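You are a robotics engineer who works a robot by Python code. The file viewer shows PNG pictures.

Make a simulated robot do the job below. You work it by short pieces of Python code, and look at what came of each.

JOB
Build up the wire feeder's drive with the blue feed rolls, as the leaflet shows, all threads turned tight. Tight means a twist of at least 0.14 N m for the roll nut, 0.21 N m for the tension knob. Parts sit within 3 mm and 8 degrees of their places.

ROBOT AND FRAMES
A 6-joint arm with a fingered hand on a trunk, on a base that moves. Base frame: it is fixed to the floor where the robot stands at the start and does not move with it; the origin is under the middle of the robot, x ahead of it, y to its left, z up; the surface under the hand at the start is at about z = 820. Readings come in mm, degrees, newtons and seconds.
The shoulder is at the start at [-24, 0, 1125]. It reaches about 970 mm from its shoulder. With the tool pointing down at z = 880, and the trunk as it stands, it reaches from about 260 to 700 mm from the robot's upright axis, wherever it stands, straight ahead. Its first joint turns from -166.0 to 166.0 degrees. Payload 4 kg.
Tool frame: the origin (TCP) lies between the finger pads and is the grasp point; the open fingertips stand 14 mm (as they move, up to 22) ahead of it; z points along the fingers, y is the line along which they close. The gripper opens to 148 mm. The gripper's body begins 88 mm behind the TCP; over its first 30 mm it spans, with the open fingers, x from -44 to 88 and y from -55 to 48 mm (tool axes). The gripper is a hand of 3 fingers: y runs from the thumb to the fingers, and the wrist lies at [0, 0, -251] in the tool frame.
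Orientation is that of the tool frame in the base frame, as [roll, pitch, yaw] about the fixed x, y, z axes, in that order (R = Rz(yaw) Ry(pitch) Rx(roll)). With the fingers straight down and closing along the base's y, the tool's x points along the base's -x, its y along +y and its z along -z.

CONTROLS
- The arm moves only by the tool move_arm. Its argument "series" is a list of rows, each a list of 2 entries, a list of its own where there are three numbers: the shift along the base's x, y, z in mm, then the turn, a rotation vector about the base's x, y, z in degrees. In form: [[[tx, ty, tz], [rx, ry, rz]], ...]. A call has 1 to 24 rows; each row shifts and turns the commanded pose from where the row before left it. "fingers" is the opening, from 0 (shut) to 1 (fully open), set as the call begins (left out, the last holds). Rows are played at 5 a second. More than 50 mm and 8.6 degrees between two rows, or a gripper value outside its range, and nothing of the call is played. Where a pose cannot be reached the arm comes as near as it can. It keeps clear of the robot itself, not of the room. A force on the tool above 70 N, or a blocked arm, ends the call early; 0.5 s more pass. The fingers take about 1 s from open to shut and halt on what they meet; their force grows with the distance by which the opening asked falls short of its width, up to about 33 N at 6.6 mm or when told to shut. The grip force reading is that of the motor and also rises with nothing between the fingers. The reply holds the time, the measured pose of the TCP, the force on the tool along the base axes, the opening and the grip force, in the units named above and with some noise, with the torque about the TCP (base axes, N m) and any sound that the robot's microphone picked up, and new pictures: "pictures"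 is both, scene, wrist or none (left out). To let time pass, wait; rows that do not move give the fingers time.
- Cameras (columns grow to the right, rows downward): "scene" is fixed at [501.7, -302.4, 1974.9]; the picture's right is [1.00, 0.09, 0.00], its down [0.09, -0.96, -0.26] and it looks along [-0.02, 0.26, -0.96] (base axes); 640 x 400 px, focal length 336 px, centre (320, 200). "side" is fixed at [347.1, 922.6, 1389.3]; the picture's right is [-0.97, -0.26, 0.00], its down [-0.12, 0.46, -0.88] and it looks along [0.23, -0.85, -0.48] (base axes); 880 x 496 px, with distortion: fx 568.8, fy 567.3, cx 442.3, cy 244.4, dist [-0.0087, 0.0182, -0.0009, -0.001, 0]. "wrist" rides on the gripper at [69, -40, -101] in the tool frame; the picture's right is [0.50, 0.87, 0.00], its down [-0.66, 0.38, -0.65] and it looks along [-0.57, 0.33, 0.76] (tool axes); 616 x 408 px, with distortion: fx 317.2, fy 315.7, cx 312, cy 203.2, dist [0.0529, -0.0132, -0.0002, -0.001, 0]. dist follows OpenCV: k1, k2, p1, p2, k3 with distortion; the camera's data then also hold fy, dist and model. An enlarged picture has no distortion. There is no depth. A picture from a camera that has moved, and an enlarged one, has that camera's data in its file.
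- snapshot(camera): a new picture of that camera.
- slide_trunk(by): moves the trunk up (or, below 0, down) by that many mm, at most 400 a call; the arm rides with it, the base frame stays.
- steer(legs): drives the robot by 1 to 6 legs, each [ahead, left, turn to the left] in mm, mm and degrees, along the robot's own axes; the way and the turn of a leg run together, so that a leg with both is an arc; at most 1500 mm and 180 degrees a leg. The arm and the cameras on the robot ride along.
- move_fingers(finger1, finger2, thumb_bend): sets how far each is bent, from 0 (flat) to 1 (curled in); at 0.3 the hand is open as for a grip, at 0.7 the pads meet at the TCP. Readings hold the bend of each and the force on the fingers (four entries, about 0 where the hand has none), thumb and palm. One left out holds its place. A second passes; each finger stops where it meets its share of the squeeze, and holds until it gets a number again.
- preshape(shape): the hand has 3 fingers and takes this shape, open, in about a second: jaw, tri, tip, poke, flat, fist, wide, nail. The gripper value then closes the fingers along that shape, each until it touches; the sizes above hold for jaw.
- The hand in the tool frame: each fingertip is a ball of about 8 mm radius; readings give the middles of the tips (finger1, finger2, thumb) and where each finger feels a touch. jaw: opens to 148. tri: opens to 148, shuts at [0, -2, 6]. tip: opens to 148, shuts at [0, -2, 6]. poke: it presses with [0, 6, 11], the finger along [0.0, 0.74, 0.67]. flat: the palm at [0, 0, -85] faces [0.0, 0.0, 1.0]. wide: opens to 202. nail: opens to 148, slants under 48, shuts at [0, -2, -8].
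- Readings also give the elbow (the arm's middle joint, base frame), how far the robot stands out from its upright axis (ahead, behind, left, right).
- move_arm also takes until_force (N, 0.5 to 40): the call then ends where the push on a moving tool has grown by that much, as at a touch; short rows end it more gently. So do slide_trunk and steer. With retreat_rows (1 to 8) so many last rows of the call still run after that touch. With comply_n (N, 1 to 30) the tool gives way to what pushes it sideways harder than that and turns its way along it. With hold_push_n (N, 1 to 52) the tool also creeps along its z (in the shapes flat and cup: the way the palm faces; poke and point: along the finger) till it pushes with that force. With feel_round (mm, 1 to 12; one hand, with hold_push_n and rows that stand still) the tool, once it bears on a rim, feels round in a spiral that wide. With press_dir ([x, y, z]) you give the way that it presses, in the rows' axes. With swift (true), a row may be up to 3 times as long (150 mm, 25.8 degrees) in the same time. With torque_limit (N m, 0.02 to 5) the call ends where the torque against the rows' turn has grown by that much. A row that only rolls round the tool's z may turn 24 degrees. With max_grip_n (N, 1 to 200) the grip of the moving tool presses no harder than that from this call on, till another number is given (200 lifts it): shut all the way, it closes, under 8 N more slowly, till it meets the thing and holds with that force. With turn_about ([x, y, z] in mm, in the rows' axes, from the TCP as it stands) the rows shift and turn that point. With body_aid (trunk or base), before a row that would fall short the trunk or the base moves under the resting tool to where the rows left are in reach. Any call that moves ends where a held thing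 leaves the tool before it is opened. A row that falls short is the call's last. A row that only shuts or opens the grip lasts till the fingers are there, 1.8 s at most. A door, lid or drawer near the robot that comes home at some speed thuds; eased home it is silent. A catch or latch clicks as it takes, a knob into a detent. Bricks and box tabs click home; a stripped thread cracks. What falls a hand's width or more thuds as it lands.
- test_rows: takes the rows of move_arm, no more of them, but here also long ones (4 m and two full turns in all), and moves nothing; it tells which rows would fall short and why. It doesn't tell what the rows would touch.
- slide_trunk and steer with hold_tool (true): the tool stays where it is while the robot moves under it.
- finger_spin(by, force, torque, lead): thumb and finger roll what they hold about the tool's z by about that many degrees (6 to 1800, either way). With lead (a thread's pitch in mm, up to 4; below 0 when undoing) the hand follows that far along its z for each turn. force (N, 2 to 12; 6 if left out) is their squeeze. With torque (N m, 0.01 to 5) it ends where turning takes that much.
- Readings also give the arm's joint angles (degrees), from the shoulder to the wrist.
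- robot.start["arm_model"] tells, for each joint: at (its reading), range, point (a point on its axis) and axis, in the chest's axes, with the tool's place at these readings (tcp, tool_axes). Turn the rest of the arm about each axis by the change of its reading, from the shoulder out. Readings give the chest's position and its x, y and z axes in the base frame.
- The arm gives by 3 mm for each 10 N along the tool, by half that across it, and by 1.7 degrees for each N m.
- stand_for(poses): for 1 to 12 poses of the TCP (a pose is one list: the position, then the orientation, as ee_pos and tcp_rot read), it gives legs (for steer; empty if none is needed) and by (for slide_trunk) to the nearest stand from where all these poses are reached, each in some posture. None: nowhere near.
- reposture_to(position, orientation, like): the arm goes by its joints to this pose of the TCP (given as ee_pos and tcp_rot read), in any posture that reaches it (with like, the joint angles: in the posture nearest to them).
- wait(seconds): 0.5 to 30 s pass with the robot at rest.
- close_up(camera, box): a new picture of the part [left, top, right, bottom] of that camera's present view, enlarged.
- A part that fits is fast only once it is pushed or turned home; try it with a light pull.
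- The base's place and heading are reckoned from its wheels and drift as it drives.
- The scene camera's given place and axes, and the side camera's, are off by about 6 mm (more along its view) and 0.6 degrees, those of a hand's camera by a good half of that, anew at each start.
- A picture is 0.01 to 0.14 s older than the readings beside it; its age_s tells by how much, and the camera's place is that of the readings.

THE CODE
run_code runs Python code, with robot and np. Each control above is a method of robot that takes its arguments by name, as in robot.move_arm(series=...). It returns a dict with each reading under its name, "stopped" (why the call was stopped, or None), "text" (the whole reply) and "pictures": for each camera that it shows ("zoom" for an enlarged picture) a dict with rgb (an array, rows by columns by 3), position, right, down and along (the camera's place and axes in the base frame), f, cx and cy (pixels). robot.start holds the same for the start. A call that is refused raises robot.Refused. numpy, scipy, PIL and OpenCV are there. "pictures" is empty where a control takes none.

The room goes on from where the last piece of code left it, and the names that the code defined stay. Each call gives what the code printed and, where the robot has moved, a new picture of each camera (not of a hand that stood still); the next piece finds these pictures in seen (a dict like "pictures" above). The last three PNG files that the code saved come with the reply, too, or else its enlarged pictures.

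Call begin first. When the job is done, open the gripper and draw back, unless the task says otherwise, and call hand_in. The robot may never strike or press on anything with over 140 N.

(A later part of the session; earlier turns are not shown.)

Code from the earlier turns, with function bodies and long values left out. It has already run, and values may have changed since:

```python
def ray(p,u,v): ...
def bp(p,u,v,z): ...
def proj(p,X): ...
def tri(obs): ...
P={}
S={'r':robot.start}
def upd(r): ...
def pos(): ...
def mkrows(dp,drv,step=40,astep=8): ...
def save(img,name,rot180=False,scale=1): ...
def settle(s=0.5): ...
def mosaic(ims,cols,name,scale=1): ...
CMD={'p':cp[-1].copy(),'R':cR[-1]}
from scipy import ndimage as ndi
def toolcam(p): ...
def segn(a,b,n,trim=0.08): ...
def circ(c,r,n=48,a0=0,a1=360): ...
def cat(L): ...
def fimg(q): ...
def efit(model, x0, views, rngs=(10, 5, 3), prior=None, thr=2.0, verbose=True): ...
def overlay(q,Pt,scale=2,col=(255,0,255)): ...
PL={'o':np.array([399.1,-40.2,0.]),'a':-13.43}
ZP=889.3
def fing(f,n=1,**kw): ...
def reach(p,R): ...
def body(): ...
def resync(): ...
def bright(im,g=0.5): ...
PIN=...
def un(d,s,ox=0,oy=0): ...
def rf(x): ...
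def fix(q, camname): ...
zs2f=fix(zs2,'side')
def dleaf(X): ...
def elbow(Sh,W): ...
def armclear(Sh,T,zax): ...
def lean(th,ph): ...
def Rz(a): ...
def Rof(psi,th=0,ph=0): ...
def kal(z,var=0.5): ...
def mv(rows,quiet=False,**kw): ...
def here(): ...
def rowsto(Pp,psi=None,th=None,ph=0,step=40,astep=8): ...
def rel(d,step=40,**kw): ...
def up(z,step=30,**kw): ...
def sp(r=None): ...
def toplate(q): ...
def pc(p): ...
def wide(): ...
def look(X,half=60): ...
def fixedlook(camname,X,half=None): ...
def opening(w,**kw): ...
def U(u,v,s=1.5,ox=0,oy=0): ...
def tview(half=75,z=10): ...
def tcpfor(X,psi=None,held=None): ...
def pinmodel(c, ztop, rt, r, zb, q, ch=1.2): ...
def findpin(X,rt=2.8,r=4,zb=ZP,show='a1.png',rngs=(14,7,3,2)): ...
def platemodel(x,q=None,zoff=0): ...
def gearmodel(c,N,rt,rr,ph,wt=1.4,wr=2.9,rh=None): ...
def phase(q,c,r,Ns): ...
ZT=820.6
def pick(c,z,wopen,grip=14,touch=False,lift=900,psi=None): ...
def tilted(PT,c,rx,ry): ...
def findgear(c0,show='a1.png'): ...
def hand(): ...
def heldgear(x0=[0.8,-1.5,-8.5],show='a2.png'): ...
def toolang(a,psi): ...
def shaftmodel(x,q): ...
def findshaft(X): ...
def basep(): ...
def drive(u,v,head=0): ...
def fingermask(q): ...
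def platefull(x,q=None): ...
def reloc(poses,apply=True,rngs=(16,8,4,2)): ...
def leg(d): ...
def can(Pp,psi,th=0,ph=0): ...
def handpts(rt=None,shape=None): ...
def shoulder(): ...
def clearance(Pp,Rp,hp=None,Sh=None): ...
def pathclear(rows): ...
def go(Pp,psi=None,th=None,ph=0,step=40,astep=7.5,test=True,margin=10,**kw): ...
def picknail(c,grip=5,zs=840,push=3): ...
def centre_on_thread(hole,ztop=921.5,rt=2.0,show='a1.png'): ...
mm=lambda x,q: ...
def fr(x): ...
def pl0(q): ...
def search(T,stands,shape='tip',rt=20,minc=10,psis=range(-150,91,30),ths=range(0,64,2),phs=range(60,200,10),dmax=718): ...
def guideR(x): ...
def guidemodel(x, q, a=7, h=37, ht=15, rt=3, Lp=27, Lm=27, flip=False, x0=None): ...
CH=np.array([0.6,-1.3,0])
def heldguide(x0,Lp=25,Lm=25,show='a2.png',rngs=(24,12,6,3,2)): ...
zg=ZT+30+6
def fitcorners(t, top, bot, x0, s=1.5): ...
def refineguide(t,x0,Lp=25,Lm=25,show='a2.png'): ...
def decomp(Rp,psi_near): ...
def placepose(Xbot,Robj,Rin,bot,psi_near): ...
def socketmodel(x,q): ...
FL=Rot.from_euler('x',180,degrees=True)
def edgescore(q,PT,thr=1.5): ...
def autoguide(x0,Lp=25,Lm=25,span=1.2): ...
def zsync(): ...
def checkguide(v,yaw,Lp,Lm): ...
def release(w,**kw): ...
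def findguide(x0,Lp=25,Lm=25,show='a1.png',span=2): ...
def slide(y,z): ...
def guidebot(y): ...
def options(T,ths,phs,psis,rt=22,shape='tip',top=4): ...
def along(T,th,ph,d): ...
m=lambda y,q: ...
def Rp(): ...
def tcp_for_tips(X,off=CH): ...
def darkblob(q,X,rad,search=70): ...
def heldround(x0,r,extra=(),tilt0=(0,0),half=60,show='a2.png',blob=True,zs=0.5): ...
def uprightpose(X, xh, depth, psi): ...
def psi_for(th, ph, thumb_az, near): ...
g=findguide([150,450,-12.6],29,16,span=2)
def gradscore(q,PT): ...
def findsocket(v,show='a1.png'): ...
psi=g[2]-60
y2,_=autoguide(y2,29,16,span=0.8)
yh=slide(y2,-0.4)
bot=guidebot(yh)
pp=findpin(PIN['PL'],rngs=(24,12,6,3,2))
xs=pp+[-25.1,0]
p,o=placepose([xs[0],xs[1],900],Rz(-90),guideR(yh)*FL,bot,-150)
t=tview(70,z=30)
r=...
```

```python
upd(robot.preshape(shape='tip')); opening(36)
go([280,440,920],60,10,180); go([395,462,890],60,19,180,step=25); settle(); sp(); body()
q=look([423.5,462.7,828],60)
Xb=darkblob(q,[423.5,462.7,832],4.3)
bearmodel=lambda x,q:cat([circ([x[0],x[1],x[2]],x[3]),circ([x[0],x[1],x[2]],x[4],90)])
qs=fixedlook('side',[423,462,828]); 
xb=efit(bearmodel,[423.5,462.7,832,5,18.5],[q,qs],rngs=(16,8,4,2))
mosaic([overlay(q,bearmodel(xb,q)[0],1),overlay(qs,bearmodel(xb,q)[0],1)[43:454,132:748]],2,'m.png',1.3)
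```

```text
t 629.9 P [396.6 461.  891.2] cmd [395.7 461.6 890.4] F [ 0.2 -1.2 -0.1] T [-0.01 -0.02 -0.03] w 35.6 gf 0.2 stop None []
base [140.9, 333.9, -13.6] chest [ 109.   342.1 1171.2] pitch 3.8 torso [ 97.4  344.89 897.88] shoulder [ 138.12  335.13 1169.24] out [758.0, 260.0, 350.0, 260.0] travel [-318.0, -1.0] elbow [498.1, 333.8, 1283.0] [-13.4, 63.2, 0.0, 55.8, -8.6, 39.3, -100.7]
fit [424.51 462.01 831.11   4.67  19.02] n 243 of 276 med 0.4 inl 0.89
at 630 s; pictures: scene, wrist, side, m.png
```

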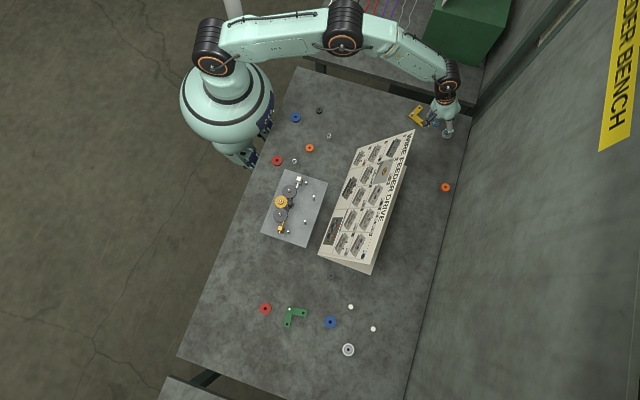

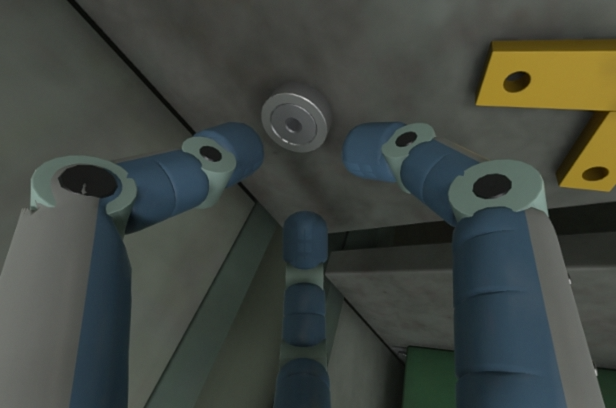

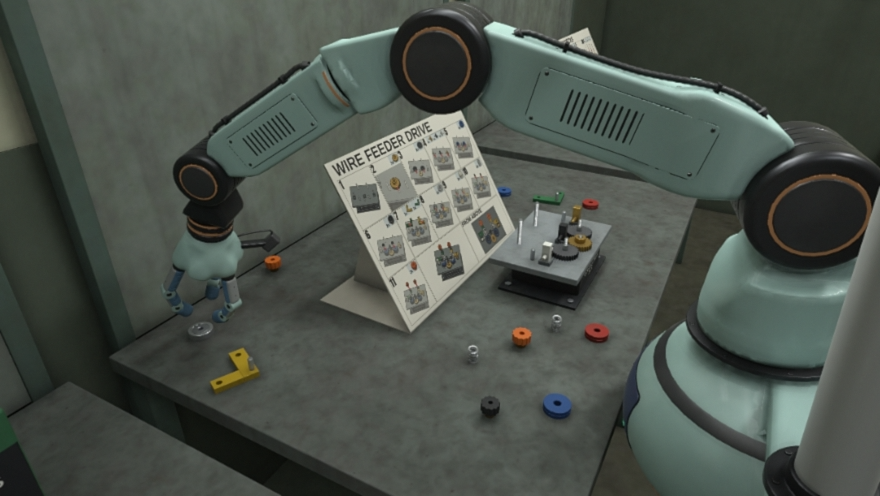

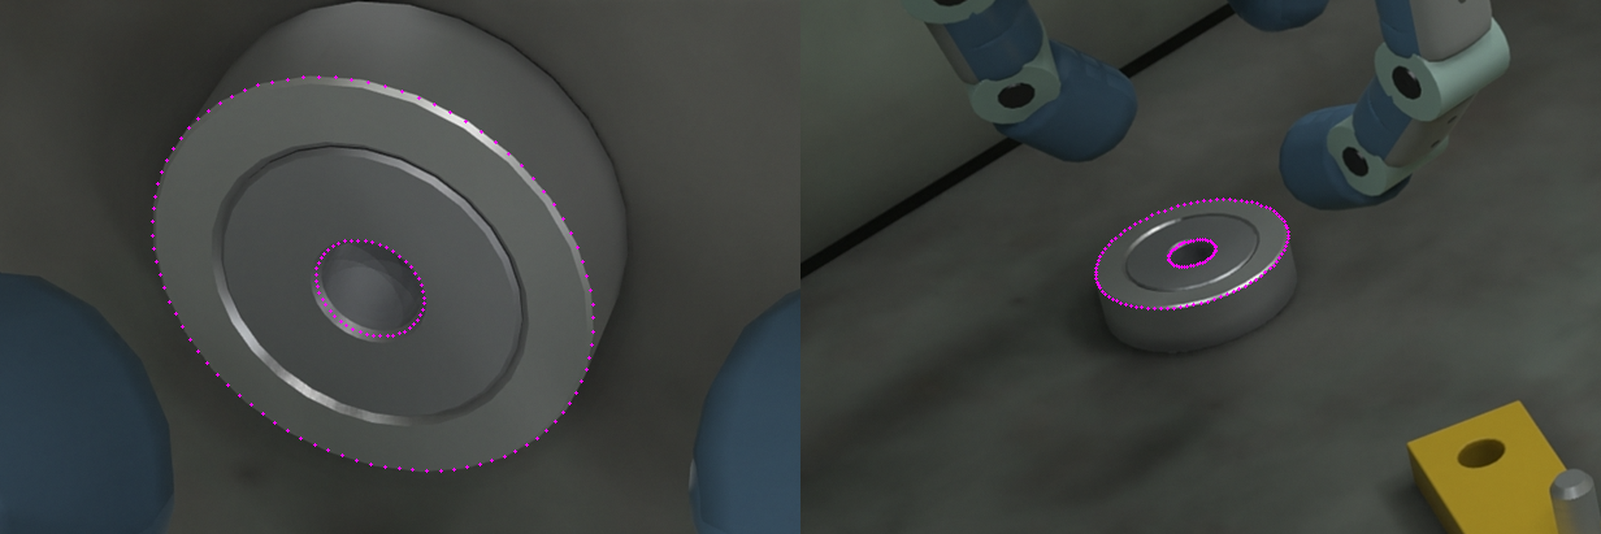

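```python
opening(10); settle(); hand()
tipv=np.array([11.3,6.5,6])
for th in (19,21,23,25):
    T=np.array([xb[0],xb[1],839.5])-(Rz(-PL['a'])*Rof(60,th,185)).apply(tipv); s_=can(T-[0,0,5],60,th,185); print(th,s_)
    if s_.startswith('every'): break
th+=1; T=np.array([xb[0],xb[1],839.5])-(Rz(-PL['a'])*Rof(60,th,185)).apply(tipv)
go(T+[0,0,12],60,th,185,step=15); settle(); r=rel([0,0,-17],step=1,until_force=2.5); settle(); sp(); hand(); zsync()
d=Rz(PL['a']).apply([-74,-42,0])
r=mv([[[0,0,0],[0,0,0]]]*3+mkrows(d,np.zeros(3),step=4.3),hold_push_n=3,press_dir=[0,0,-1]); sp(); hand()
save(fixedlook('side',[360,420,828],100)['rgb'],'a1.png')
```

```text
w 10.0 gf 0.0 ff [0.1, 0.0, 0.0, 0.0, 0.0, 0.1] r [13.2 13.3 13.3] z [6.  5.6 5.5] touch None F [0.3, 0.4, 0.0]
19 every row is in reach
STOPPED stopped in row 15: the force on the tool changed by as much as was asked; the commanded pose now lies on the row's line, as far along as the tool got []
t 637.6 P [433.3 462.1 850.7] cmd [434.7 461.8 849.4] F [-0.6 -0.2  1. ] T [ 0.01  0.01 -0.02] w 10.0 gf 0.0 stop None []
w 10.0 gf 0.0 ff [0.0, 0.1, 0.0, 0.1, 0.1, 0.0] r [13.  13.3 13.3] z [5.9 5.6 5.5] touch None F [-0.6, -0.1, 1.0]
t 642.7 P [360.2 420.1 835.7] cmd [360.2 420.1 835.7] F [0.3 0.7 4.3] T [-0.06 -0.05  0.  ] w 10.7 gf 0.0 stop None []
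w 10.7 gf 0.0 ff [3.4, 0.0, 0.0, 0.0, 0.0, 0.0] r [11.6 13.3 13.3] z [4.9 5.6 5.5] touch [[10.7, 0.9, 14.5], None, None] F [0.4, 0.6, 4.3]
at 643 s; pictures: scene, wrist, side, a1.png
```

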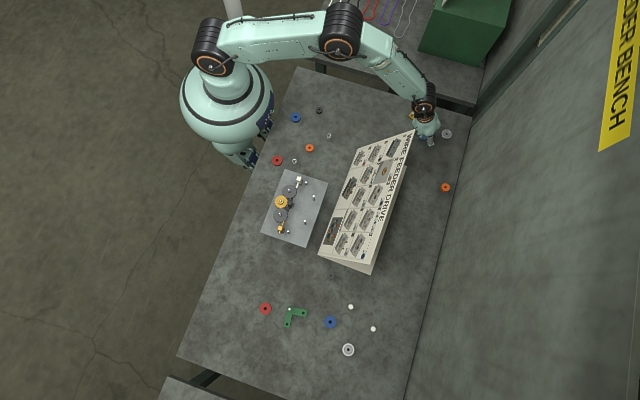

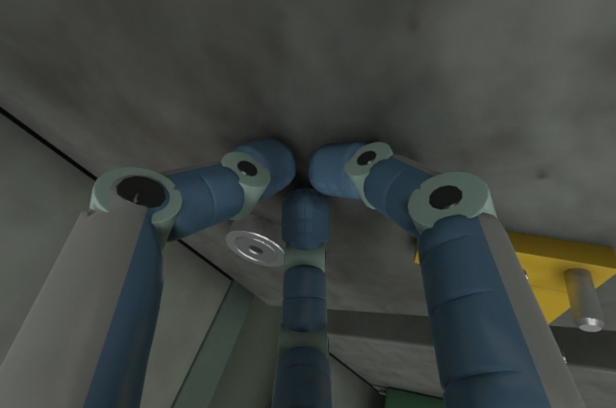

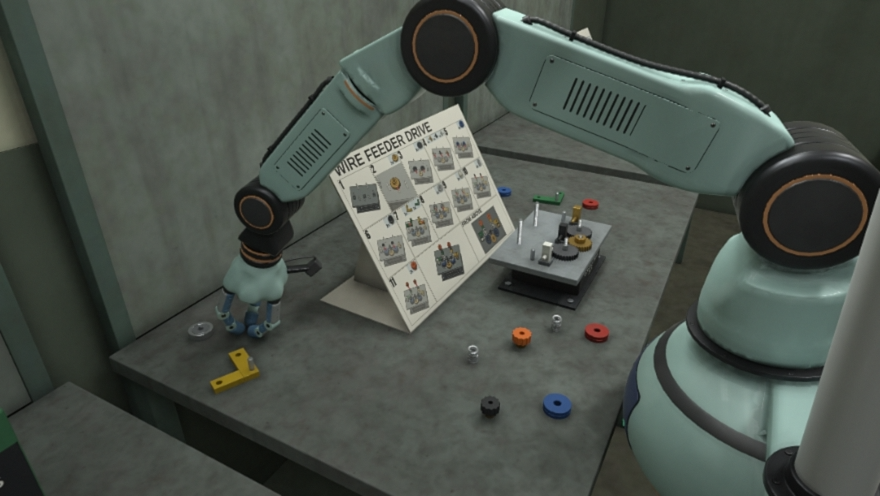

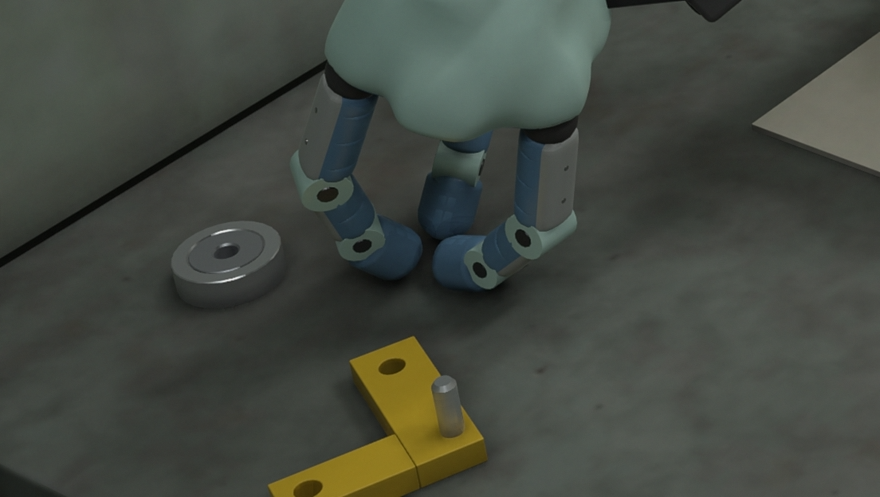

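```python
CMD['p']=pos(); CMD['var']=np.array([.7,.7,.7])
rel([0,0,45],step=12); opening(56)
psi=psi_for(21,172,352,112); print(psi)
Rb=Rz(-PL['a'])*Rof(psi,21,172)
T=np.array([xb[0],xb[1],ZT+9.5])-Rb.apply([0.4,14.0,6]); print(T,can(T-[0,0,4],psi,21,172))
go(T+[-10,0,45],psi,21,172,step=20); settle(); print(S['r']['joint angles'])
q=look([xb[0],xb[1],828],60); xb2=efit(lambda x,q:bearmodel([x[0],x[1],831.1,4.67,19.0],q),xb[:2],[q],rngs=(24,12,6,3))
save(overlay(q,bearmodel([*xb2,831.1,4.67,19.0],q)[0],1),'a1.png')
```

```text
112.0
[435.38 460.89 840.72] every row is in reach
[-13.9, 69.6, 0.0, 43.8, -12.9, 44.0, -150.2]
fit [424.04 461.59] n 94 of 138 med 0.49 inl 0.86
at 647 s; pictures: scene, wrist, side, a1.png
```

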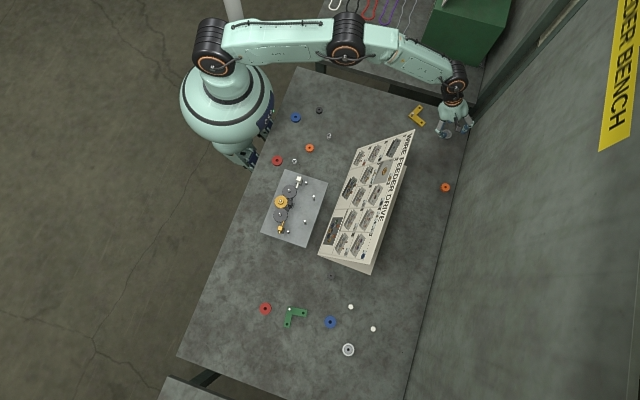

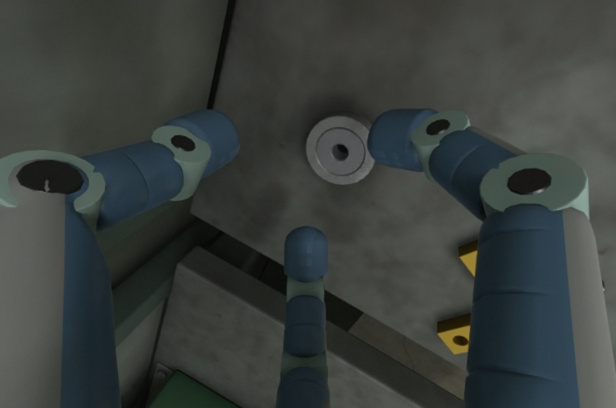

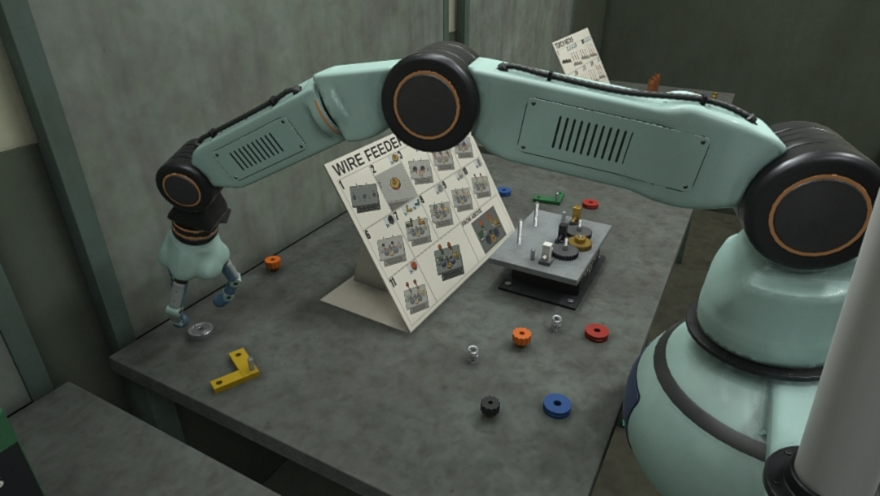

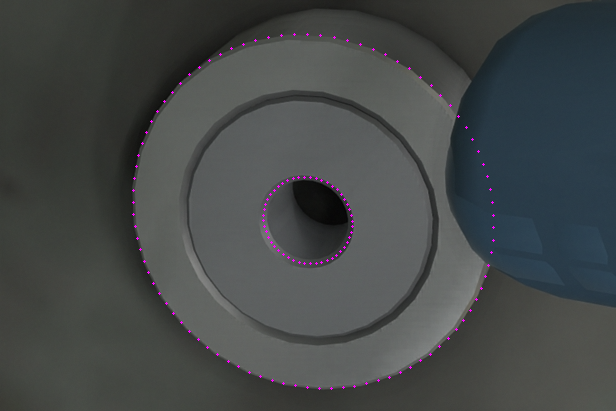

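```python
T=np.array([xb2[0]+1,xb2[1],ZT+9.5])-Rb.apply([0.4,14.0,6])
go(T+[0,0,14],step=12); settle(); r=rel([0,0,-18],step=1,until_force=2.5); settle(); sp(); hand(); zsync()
fing(56/148,max_grip_n=5)
r=upd(robot.move_fingers(finger1=0.61,finger2=0.61)); settle(); hand(); print(S['r']['fingertips'])
r=rel([-30,-17,0],step=4); settle(); sp(); hand()
save(fixedlook('side',[400,440,828],80)['rgb'],'a1.png')
```

```text
clearance (np.float64(19.7), 'wall')
STOPPED stopped in row 16: the force on the tool changed by as much as was asked; the commanded pose now lies on the row's line, as far along as the tool got []
t 653.0 P [435.4 459.3 844.3] cmd [436.1 460.2 841.9] F [0.2 1.1 0.7] T [ 0.02  0.   -0.03] w 55.8 gf 0.1 stop None []
w 55.8 gf 0.1 ff [0.0, 0.0, 0.1, 0.0, 0.0, 0.0] r [35.8 35.5 36.2] z [5.5 5.4 6. ] touch None F [0.4, 1.0, 0.7]
w 40.5 gf 2.7 ff [2.5, 2.5, 0.0, 0.1, 0.0, 0.0] r [28.6 28.8 36.2] z [7.3 7.  6. ] touch [[19.1, 13.4, 8.3], [-18.3, 14.3, 6.9], None] F [0.2, -0.7, -0.1]
[[24.9, 14.0, 7.3], [-24.9, 14.4, 7.0], [-0.2, -36.2, 6.0]]
t 658.0 P [406.3 442.8 844. ] cmd [406.2 443.1 844. ] F [-0.1 -0.2  0.1] T [0.02 0.03 0.  ] w 40.7 gf 3.3 stop None []
w 40.7 gf 3.3 ff [3.0, 3.2, 0.0, 0.0, 0.1, 0.1] r [28.6 28.8 36.2] z [7.3 7.  6. ] touch [[18.1, 13.5, 8.4], [-18.4, 14.4, 6.9], None] F [-0.2, -0.2, 0.1]
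at 658 s; pictures: scene, wrist, side, a1.png
```

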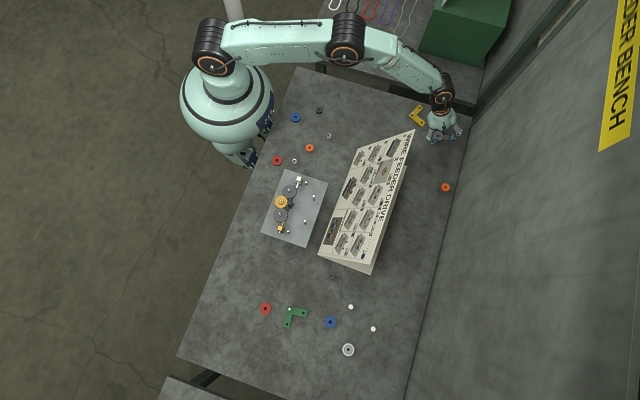

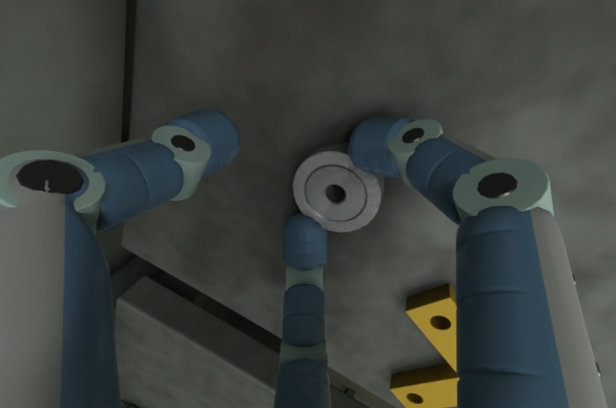

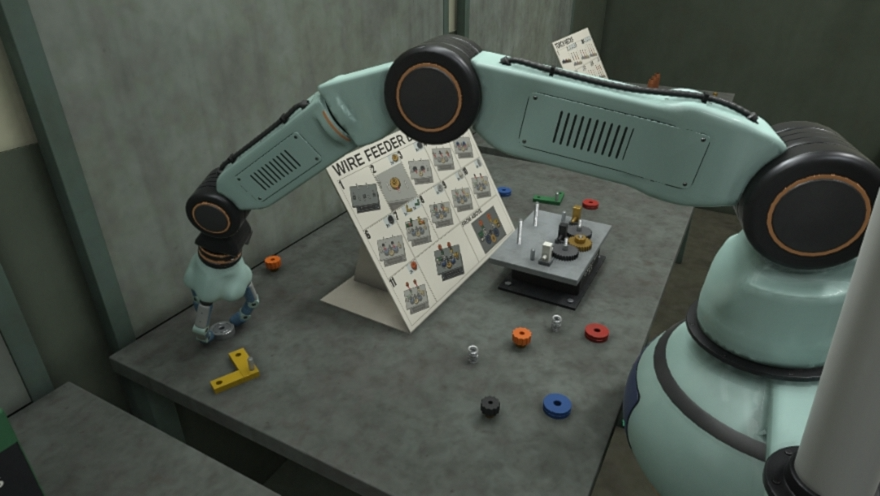

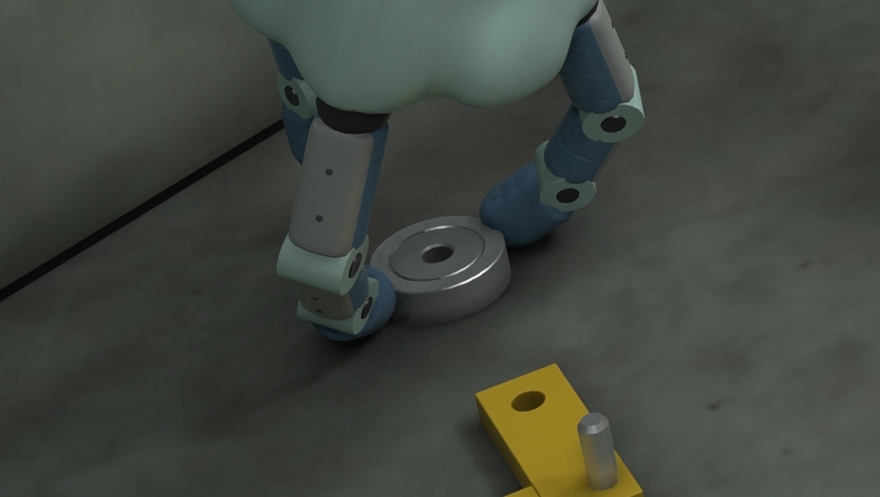

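```python
h=here(); go(h+[-10,-25,0],step=4); go(h+[-38,-32,0],step=4); settle(); sp(); hand()
Xb=here()+Rp().apply([0.4,14,7]); print(Xb)
upd(robot.move_fingers(finger1=0.55,finger2=0.55)); go(here()+[-8,0,45],step=10); opening(52)
go([Xb[0]-10,Xb[1]+5,885],-40,0); settle()
def findbear(c,show='a1.png'):
    q=look([c[0],c[1],828],60); best=None; m=lambda x,q:bearmodel([x[0],x[1],831.2,4.8,19.0],q)
    cand=[(gradscore(q,circ([c[0]+a,c[1]+b,831.2],19,60)).sum()+gradscore(q,circ([c[0]+a,c[1]+b,831.4],4.7,30)).sum(),a,b) for a in np.arange(-5,5.1,.33) for b in np.arange(-5,5.1,.33)]
    _,a,b=max(cand); x=efit(m,[c[0]+a,c[1]+b],[q],rngs=(6,4,3))
    if show: save(overlay(q,m(x,q)[0],1),show)
    return x
xb=findbear(Xb)
```

```text
t 662.9 P [368.8 409.8 842.2] cmd [368.3 410.8 843.5] F [-0.4 -0.1  1.1] T [ 0.01 -0.03 -0.03] w 40.2 gf 3.2 stop None []
w 40.2 gf 3.2 ff [3.2, 3.2, 0.0, 0.0, 0.0, 0.0] r [27.8 27.5 36.2] z [7.2 7.5 6. ] touch [[18.3, 13.0, 7.0], [-18.8, 14.1, 7.0], None] F [-0.4, 0.0, 1.1]
[357.77 411.87 831.94]
fit [357.75 411.9 ] n 111 of 138 med 1.32 inl 0.43
at 672 s; pictures: scene, wrist, side, a1.png
```

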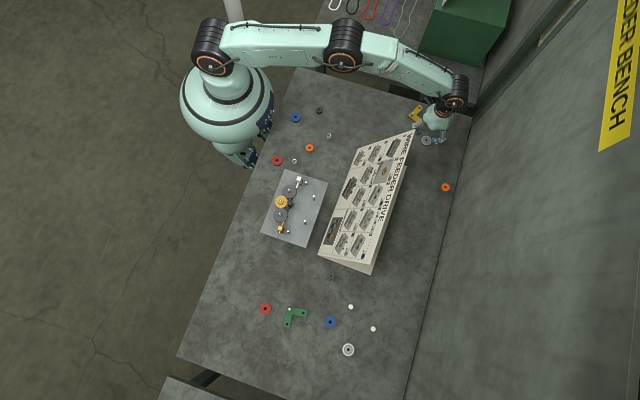

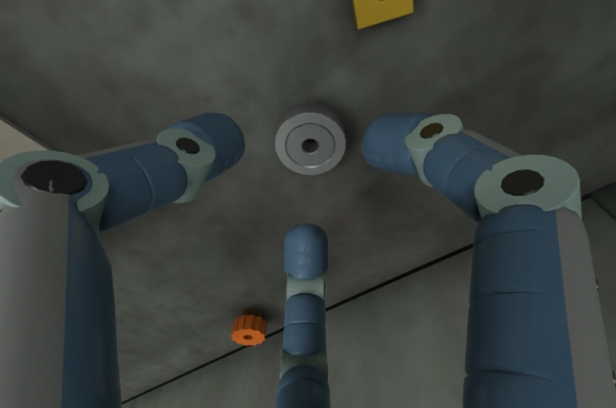

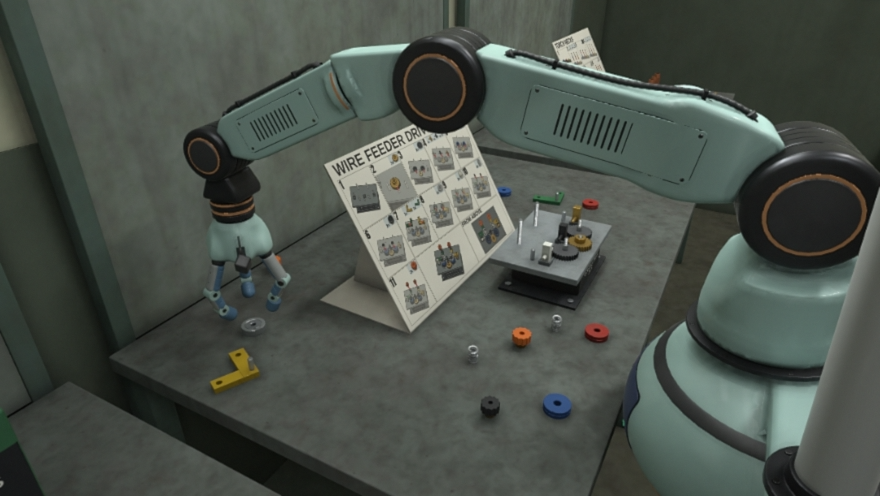

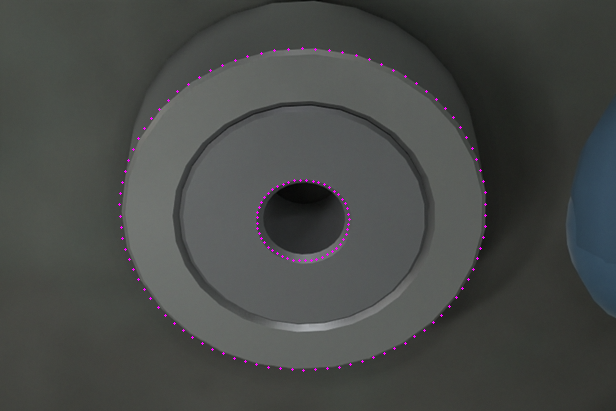

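```python
def picktip(c,wopen,grip=5,push=2.0):
    opening(wopen); go(tcpfor([c[0],c[1],852],held=CH),step=15); settle()
    r=rel([0,0,-21],step=1.2,until_force=2.5,quiet=True); settle(); sp(); zsync()
    if pos()[2]>839.5 or not r['stopped']: raise RuntimeError('odd touch')
    r=fing(0,n=5,max_grip_n=grip,hold_push_n=push); sp(); hand()
    rel([0,0,8],step=2); settle(1); hand()
picktip(xb,47)
BX=[(12.8,0,60,0,360)]
def heldbear(x0,show='a2.png'):
    t=tview(65,z=x0[2]); m=lambda x,q:tilted(cat([circ([0,0,0],4.85,40),circ([0,0,0],18.55,40,-75,15),circ([0,0,0],13.3,60)]),x[:3],x[3],x[4])
    cand=[(gradscore(t,m([x0[0]+a,x0[1]+b,x0[2],0,0],t)).sum(),a,b) for a in np.arange(-2.5,2.6,.25) for b in np.arange(-2.5,2.6,.25)]
    _,a,b=max(cand); x=efit(m,[x0[0]+a,x0[1]+b,x0[2],0,0],[t],rngs=(6,4,2),prior=[9,9,.5,9,9])
    save(overlay(t,m(x,t)[0],1.5),show); return x
xh=heldbear([0.6,-1.3,3.5])
```

```text
t 678.9 P [358.1 412.7 837.2] cmd [359.1 411.8 836.6] F [-0.3  0.3 -0.5] T [ 0.02 -0.01 -0.02] w 48.4 gf 0.1 stop None []
t 681.4 P [359.4 412.4 837.3] cmd [359.1 411.8 837.3] F [0.4 0.7 2.8] T [ 0.01 -0.01  0.  ] w 33.4 gf 5.0 stop None []
w 33.4 gf 5.0 ff [4.1, 4.8, 0.0, 0.1, 5.0, 0.0] r [25.8 24.3 23. ] z [4.5 6.1 6.2] touch [[16.7, 9.6, 5.3], [-15.1, 9.1, 5.5], [-0.5, -18.0, 5.9]] F [0.6, 0.6, 2.8]
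w 34.0 gf 4.9 ff [4.1, 3.8, 0.0, 0.1, 4.6, 0.0] r [25.2 24.3 24.1] z [4.9 6.1 5.4] touch [[15.6, 9.0, 4.9], [-15.9, 8.5, 5.6], [-0.3, -18.2, 6.0]] F [-0.1, -1.0, -1.3]
fit [ 1.95 -0.29  2.89  0.04  0.39] n 102 of 140 med 0.48 inl 0.72
at 684 s; pictures: scene, wrist, side, a2.png
```

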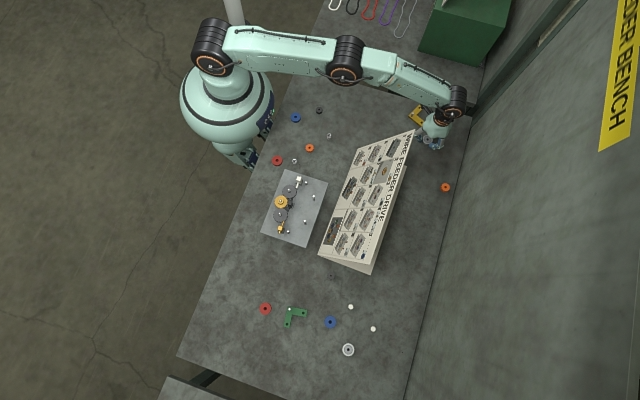

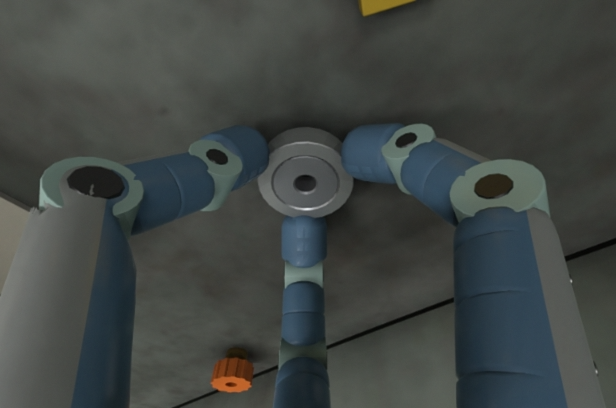

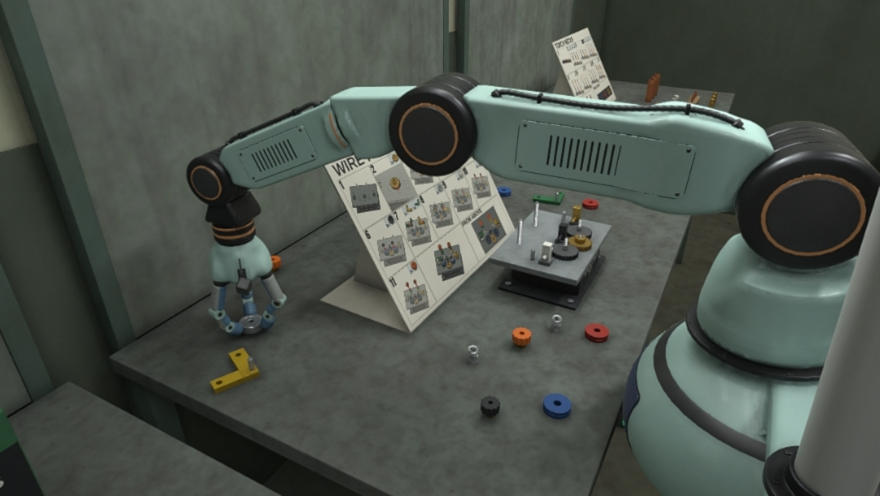

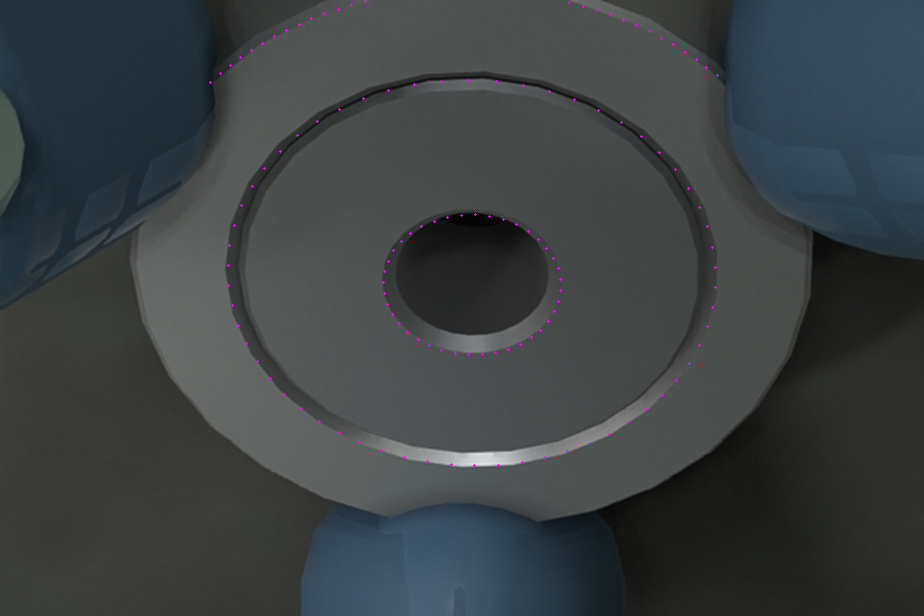

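```python
go([340,415,870],step=10); go([70,410,870],step=25); settle(); hand(); xh2=heldbear(xh[:3])
go([70,410,845],step=8); r=rel([0,0,-13],step=0.8,until_force=2); settle(); sp()
release(48); up(885,step=10); settle(); xb=findbear([70,410]); P['bearing2']=np.r_[xb,831.6]
q=look([xb[0],xb[1],828],60)
y=efit(lambda x,q:cat([circ([x[0],x[1],831.6],x[2],40),circ([x[0],x[1],831.6],x[3],60),circ([x[0],x[1],831.6],x[4],40,S['psi']+180-45,S['psi']+180+45)]),[*xb,4.85,13.3,18.55],[q],rngs=(5,3,2))
Sh=shoulder()
for th in (40,42,44,46):
    for ph in (120,125,130,135,140):
        psi=psi_for(th,ph,ph+180,70); R_=Rz(-PL['a'])*Rof(psi,th,ph); T=np.array([464.5,251.3,837.5])-R_.apply([0.4,11.5,6])
        print(th,ph,round(psi),T,clearance(T,R_,handpts(29,'tip')),round(np.linalg.norm(T+R_.apply([0,0,-251])-Sh)),can(T,psi,th,ph)[:12])
```

```text
w 34.0 gf 4.7 ff [4.0, 4.3, 0.0, 0.1, 4.8, 0.1] r [24.4 24.1 24.1] z [4.8 6.6 5.4] touch [[16.1, 9.0, 4.9], [-16.2, 9.0, 5.6], [-0.5, -17.0, 5.8]] F [-0.4, -0.3, -1.0]
fit [ 2.61 -0.7   2.42 -0.73 -0.11] n 114 of 140 med 0.17 inl 0.96
STOPPED stopped in row 14: the force on the tool changed by as much as was asked; the commanded pose now lies on the row's line, as far along as the tool got []
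t 693.5 P [ 71.1 410.2 836.8] cmd [ 70.2 410.6 836.8] F [ 0.1 -0.1 -0.9] T [-0.    0.02  0.02] w 34.1 gf 5.4 stop None []
t 695.0 P [ 71.1 410.2 837.1] cmd [ 71.1 410.2 837.1] F [-0.1 -0.2  0.2] T [-0.02 -0.    0.  ] w 47.6 gf 0.0 stop None []
fit [ 70.56 412.3 ] n 75 of 138 med 0.9 inl 0.55
fit [ 70.36 412.42   4.63  13.01  18.47] n 97 of 140 med 0.61 inl 0.7
40 120 60 [467.34 247.22 849.49] (np.float64(9.9), 'wall') 740 would fall s
40 125 65 [467.68 247.48 849.49] (np.float64(12.4), 'wall') 728 would fall s
40 130 70 [467.99 247.76 849.49] (np.float64(11.8), 'wall') 716 every row is
40 135 75 [468.28 248.07 849.49] (np.float64(9.8), 'fore') 706 every row is
40 140 80 [468.54 248.41 849.49] (np.float64(1.4), 'fore') 696 every row is
42 120 60 [467.14 247.59 849.65] (np.float64(10.1), 'wall') 738 would fall s
42 125 65 [467.44 247.83 849.65] (np.float64(12.4), 'wall') 725 every row is
42 130 70 [467.72 248.09 849.65] (np.float64(12.3), 'wall') 713 every row is
42 135 75 [467.98 248.37 849.65] (np.float64(10.5), 'wall') 702 every row is
42 140 80 [468.21 248.67 849.65] (np.float64(5.5), 'fore') 692 every row is
44 120 60 [466.94 247.97 849.8 ] (np.float64(10.3), 'wall') 736 would fall s
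44 125 65 [467.2  248.18 849.8 ] (np.float64(12.4), 'wall') 723 every row is
44 130 70 [467.44 248.41 849.8 ] (np.float64(13.0), 'wall') 711 every row is
44 135 75 [467.67 248.66 849.81] (np.float64(11.2), 'wall') 699 every row is
44 140 80 [467.87 248.93 849.81] (np.float64(9.5), 'fore') 688 every row is
46 120 60 [466.74 248.36 849.94] (np.float64(10.4), 'wall') 735 would fall s
46 125 65 [466.96 248.54 849.94] (np.float64(12.3), 'wall') 721 every row is
46 130 70 [467.17 248.74 849.94] (np.float64(13.6), 'wall') 708 every row is
46 135 75 [467.35 248.96 849.94] (np.float64(11.9), 'wall') 696 every row is
46 140 80 [467.53 249.19 849.94] (np.float64(10.4), 'wall') 685 every row is
at 697 s; pictures: scene, wrist, side, a2.png, a1.png
```

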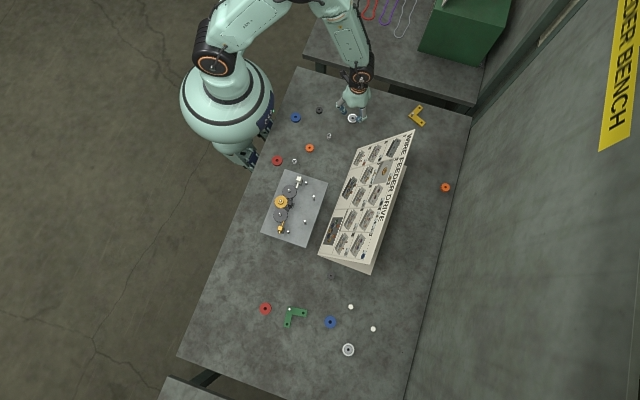

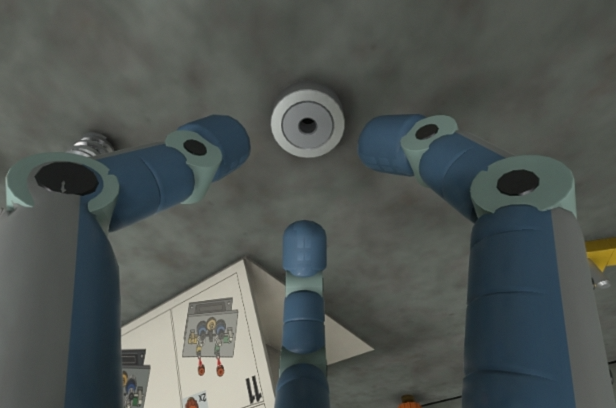

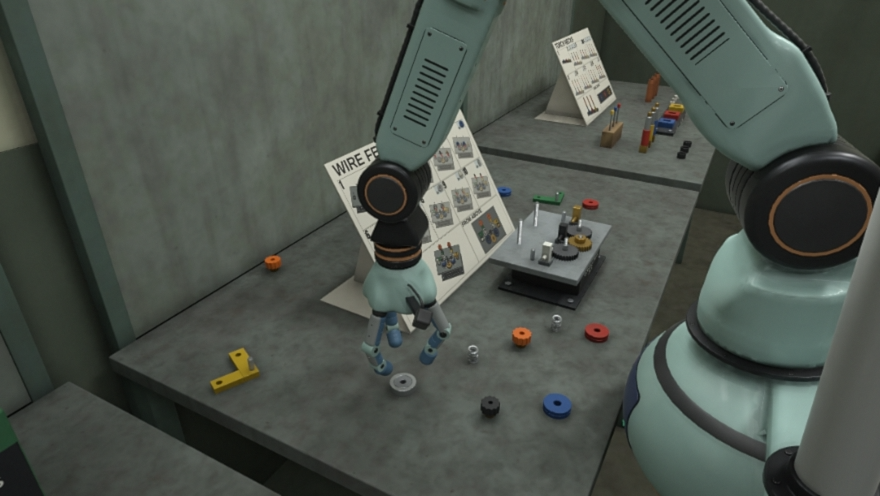

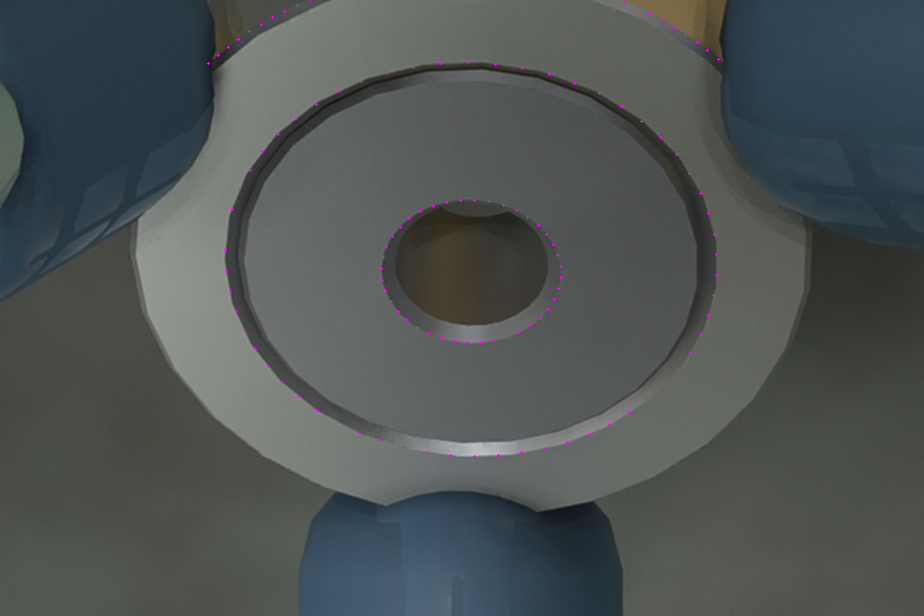

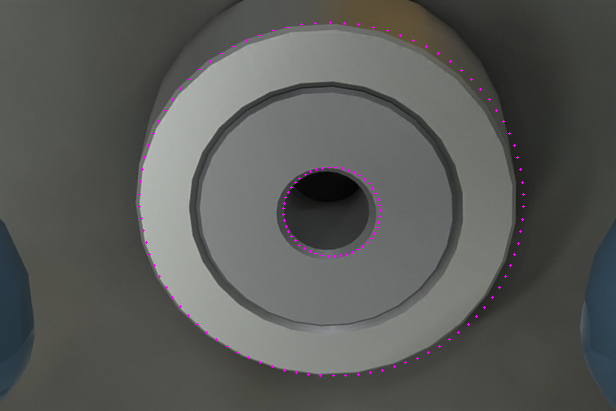

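```python
print('rib foot',bp(zs2f,*U(550,432,1.3),824),bp(zs2f,*U(665,470,1.3),824))
th,ph=44,130; psi=70; Rk=Rz(-PL['a'])*Rof(psi,th,ph)
T=np.array([464.5,251.3,837.5])-Rk.apply([0.4,11.5,6])
print('camera at',T+Rk.apply([76,-44,-110]))
opening(42); go([150,460,930],20); go([360,440,915],psi,25,ph,step=30); go(along(T,th,ph,110)+[0,0,-15],psi,th,ph,step=25); go(along(T,30,ph,50),step=15); settle(); sp(); body()
q=look([464.5,251.3,835],60); qs=fixedlook('side',[464,251,835]); qc=fixedlook('scene',[400,290,1000],80)
mosaic([q['rgb'],qs['rgb'][43:454,132:748],qc['rgb']],3,'m.png')
```

```text
rib foot [301.93 213.26 824.  ] [228.86 214.99 824.  ]
camera at [380.45 233.85 959.5 ]
t 706.1 P [451.1 267.7 893.5] cmd [451.3 267.6 893.1] F [-0.1 -0.   0.1] T [ 0.01 -0.01 -0.03] w 42.0 gf 0.0 stop None []
base [140.9, 333.9, -13.6] chest [ 109.1  342.1 1171.2] pitch 3.8 torso [ 97.5  344.86 897.88] shoulder [ 138.22  335.13 1169.24] out [814.0, 260.0, 350.0, 260.0] travel [-318.0, -1.0] elbow [508.6, 296.2, 1225.1] [-7.9, 71.8, 0.0, 47.0, -55.7, 46.0, -85.7]
at 706 s; pictures: scene, wrist, side, m.png
```

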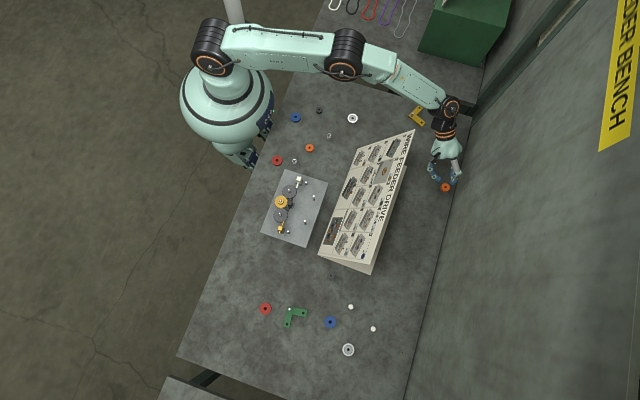

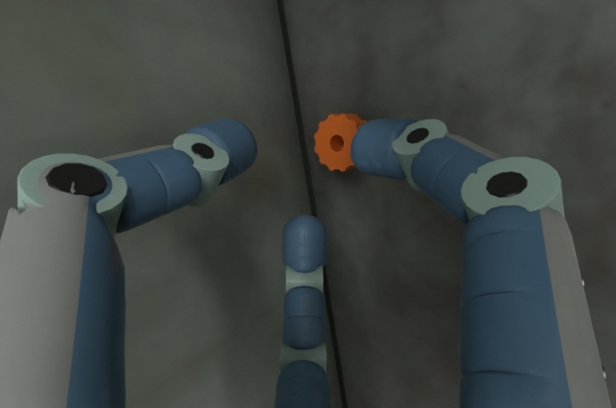

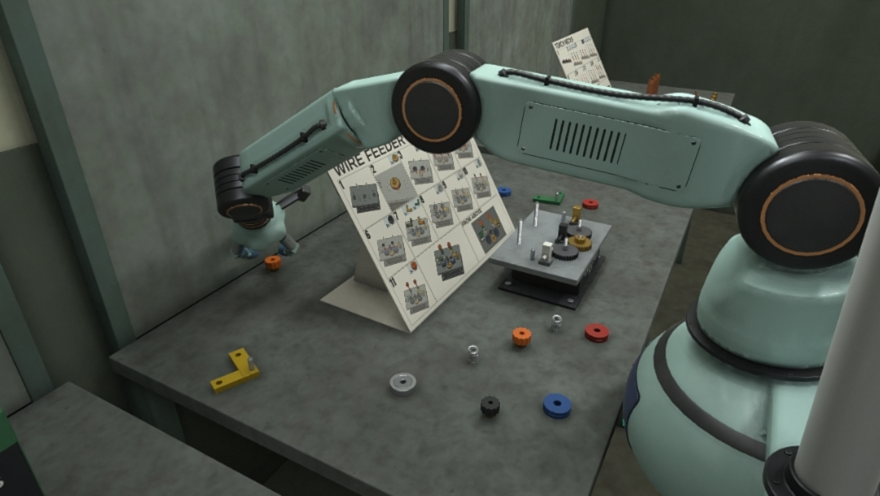

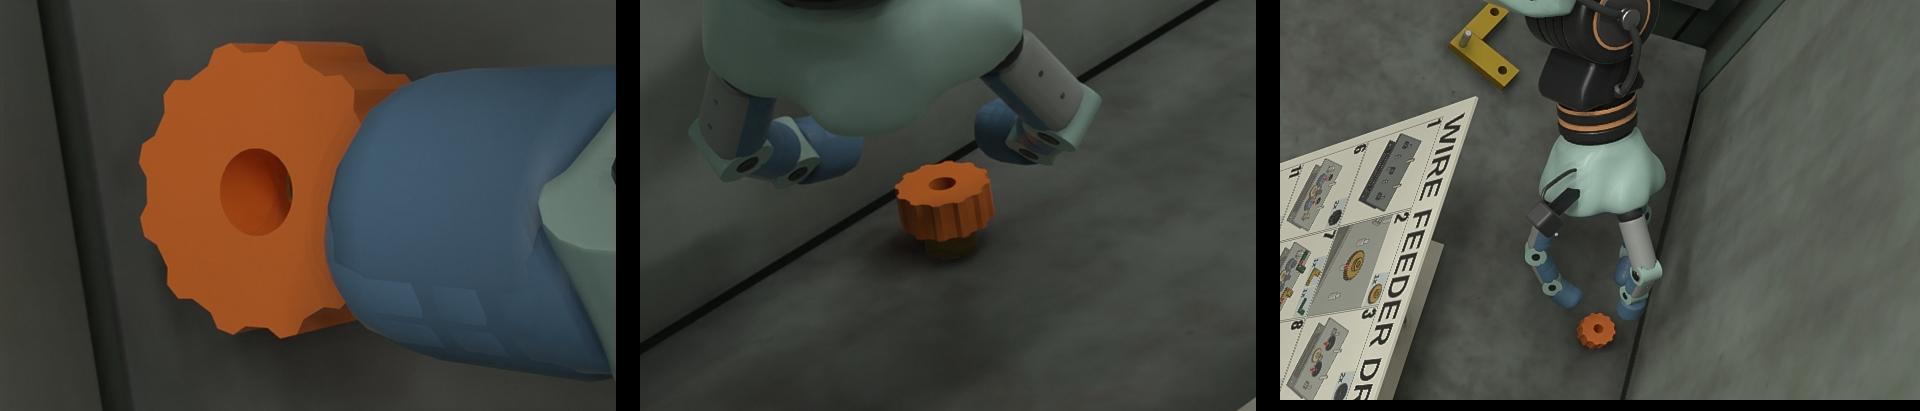

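```python
Xk,e=tri([(q,256,192),(qs,942-640+132,184+43)]); print(Xk,e)
xk=efit(lambda x,q:circ([x[0],x[1],Xk[2]],x[2]),[Xk[0],Xk[1],4.4],[q],rngs=(8,4,2))
print([np.linalg.norm(bp(q,u,v,Xk[2])[:2]-xk[:2]).round(1) for u,v in [(139,160),(285,42),(283,337),(140,216)]])
print('table edge/wall',bp(q,100,205,ZT),bp(q,70,205,ZT))
a=bp(qs,952-640+132,208+43,Xk[2]); o,d=ray(qs,955-640+132,241+43); t_=((a-o)[:2]@d[:2])/(d[:2]@d[:2]); print('crown bottom',o+d*t_)
T=np.array([xk[0],xk[1],Xk[2]-6.3])-Rk.apply([0.4,11.8,6]); print(T,clearance(T,Rk,handpts(29,'tip')))
hp=handpts(29,'tip'); X_=Rk.apply(hp[:,:3])+T; print('lowest',(X_[:,2]-hp[:,3]).min()-ZT)
```

```text
[466.02 249.72 842.56] [[-3.4, 2.4], [1.2, 0.5]]
fit [465.67 249.53   4.41] n 48 of 48 med 0.05 inl 1.0
[np.float64(15.1), np.float64(15.1), np.float64(15.1), np.float64(15.1)]
table edge/wall [503.21 246.84 820.6 ] [508.06 246.13 820.6 ]
crown bottom [453.2  260.41 830.28]
[468.75 246.48 848.77] (np.float64(11.7), 'wall')
lowest 2.2835914920963205
at 706 s; pictures: none, as the robot has not moved
```

```python
T=np.array([xk[0],xk[1],837.6])-Rk.apply([0.4,11.8,6])
go(along(T,30,ph,22),step=10); settle(); r=go(T,step=1.5,until_force=2); settle(); sp(); hand()
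assert not r['stopped']
save(fixedlook('side',[464,251,835])['rgb'],'a1.png')
r=upd(robot.move_fingers(finger1=0.635,finger2=0.635)); settle(); hand(); print(S['r']['fingertips'])
save(fixedlook('side',[464,251,835])['rgb'],'a2.png')
```

```text
clearance (np.float64(18.6), 'wall')
clearance (np.float64(11.5), 'wall')
t 711.4 P [468.9 248.5 850. ] cmd [468.8 246.9 850.1] F [-0.5 -0.1  0. ] T [ 0.01 -0.05 -0.02] w 42.0 gf 0.0 stop None []
w 42.0 gf 0.0 ff [0.1, 0.0, 0.0, 0.0, 0.1, 0.0] r [29.3 28.9 29. ] z [6.  5.9 6.3] touch None F [-0.5, 0.0, 0.0]
w 31.4 gf 2.4 ff [2.8, 2.8, 0.0, 0.0, 0.1, 0.0] r [24.5 23.7 29. ] z [6.9 6.6 6.3] touch [[15.2, 12.2, 6.8], [-15.1, 12.5, 7.2], None] F [0.1, 0.2, -0.1]
[[21.1, 12.4, 6.9], [-20.5, 11.9, 6.6], [-0.3, -29.0, 6.3]]
at 713 s; pictures: scene, wrist, side, a1.png, a2.png
```

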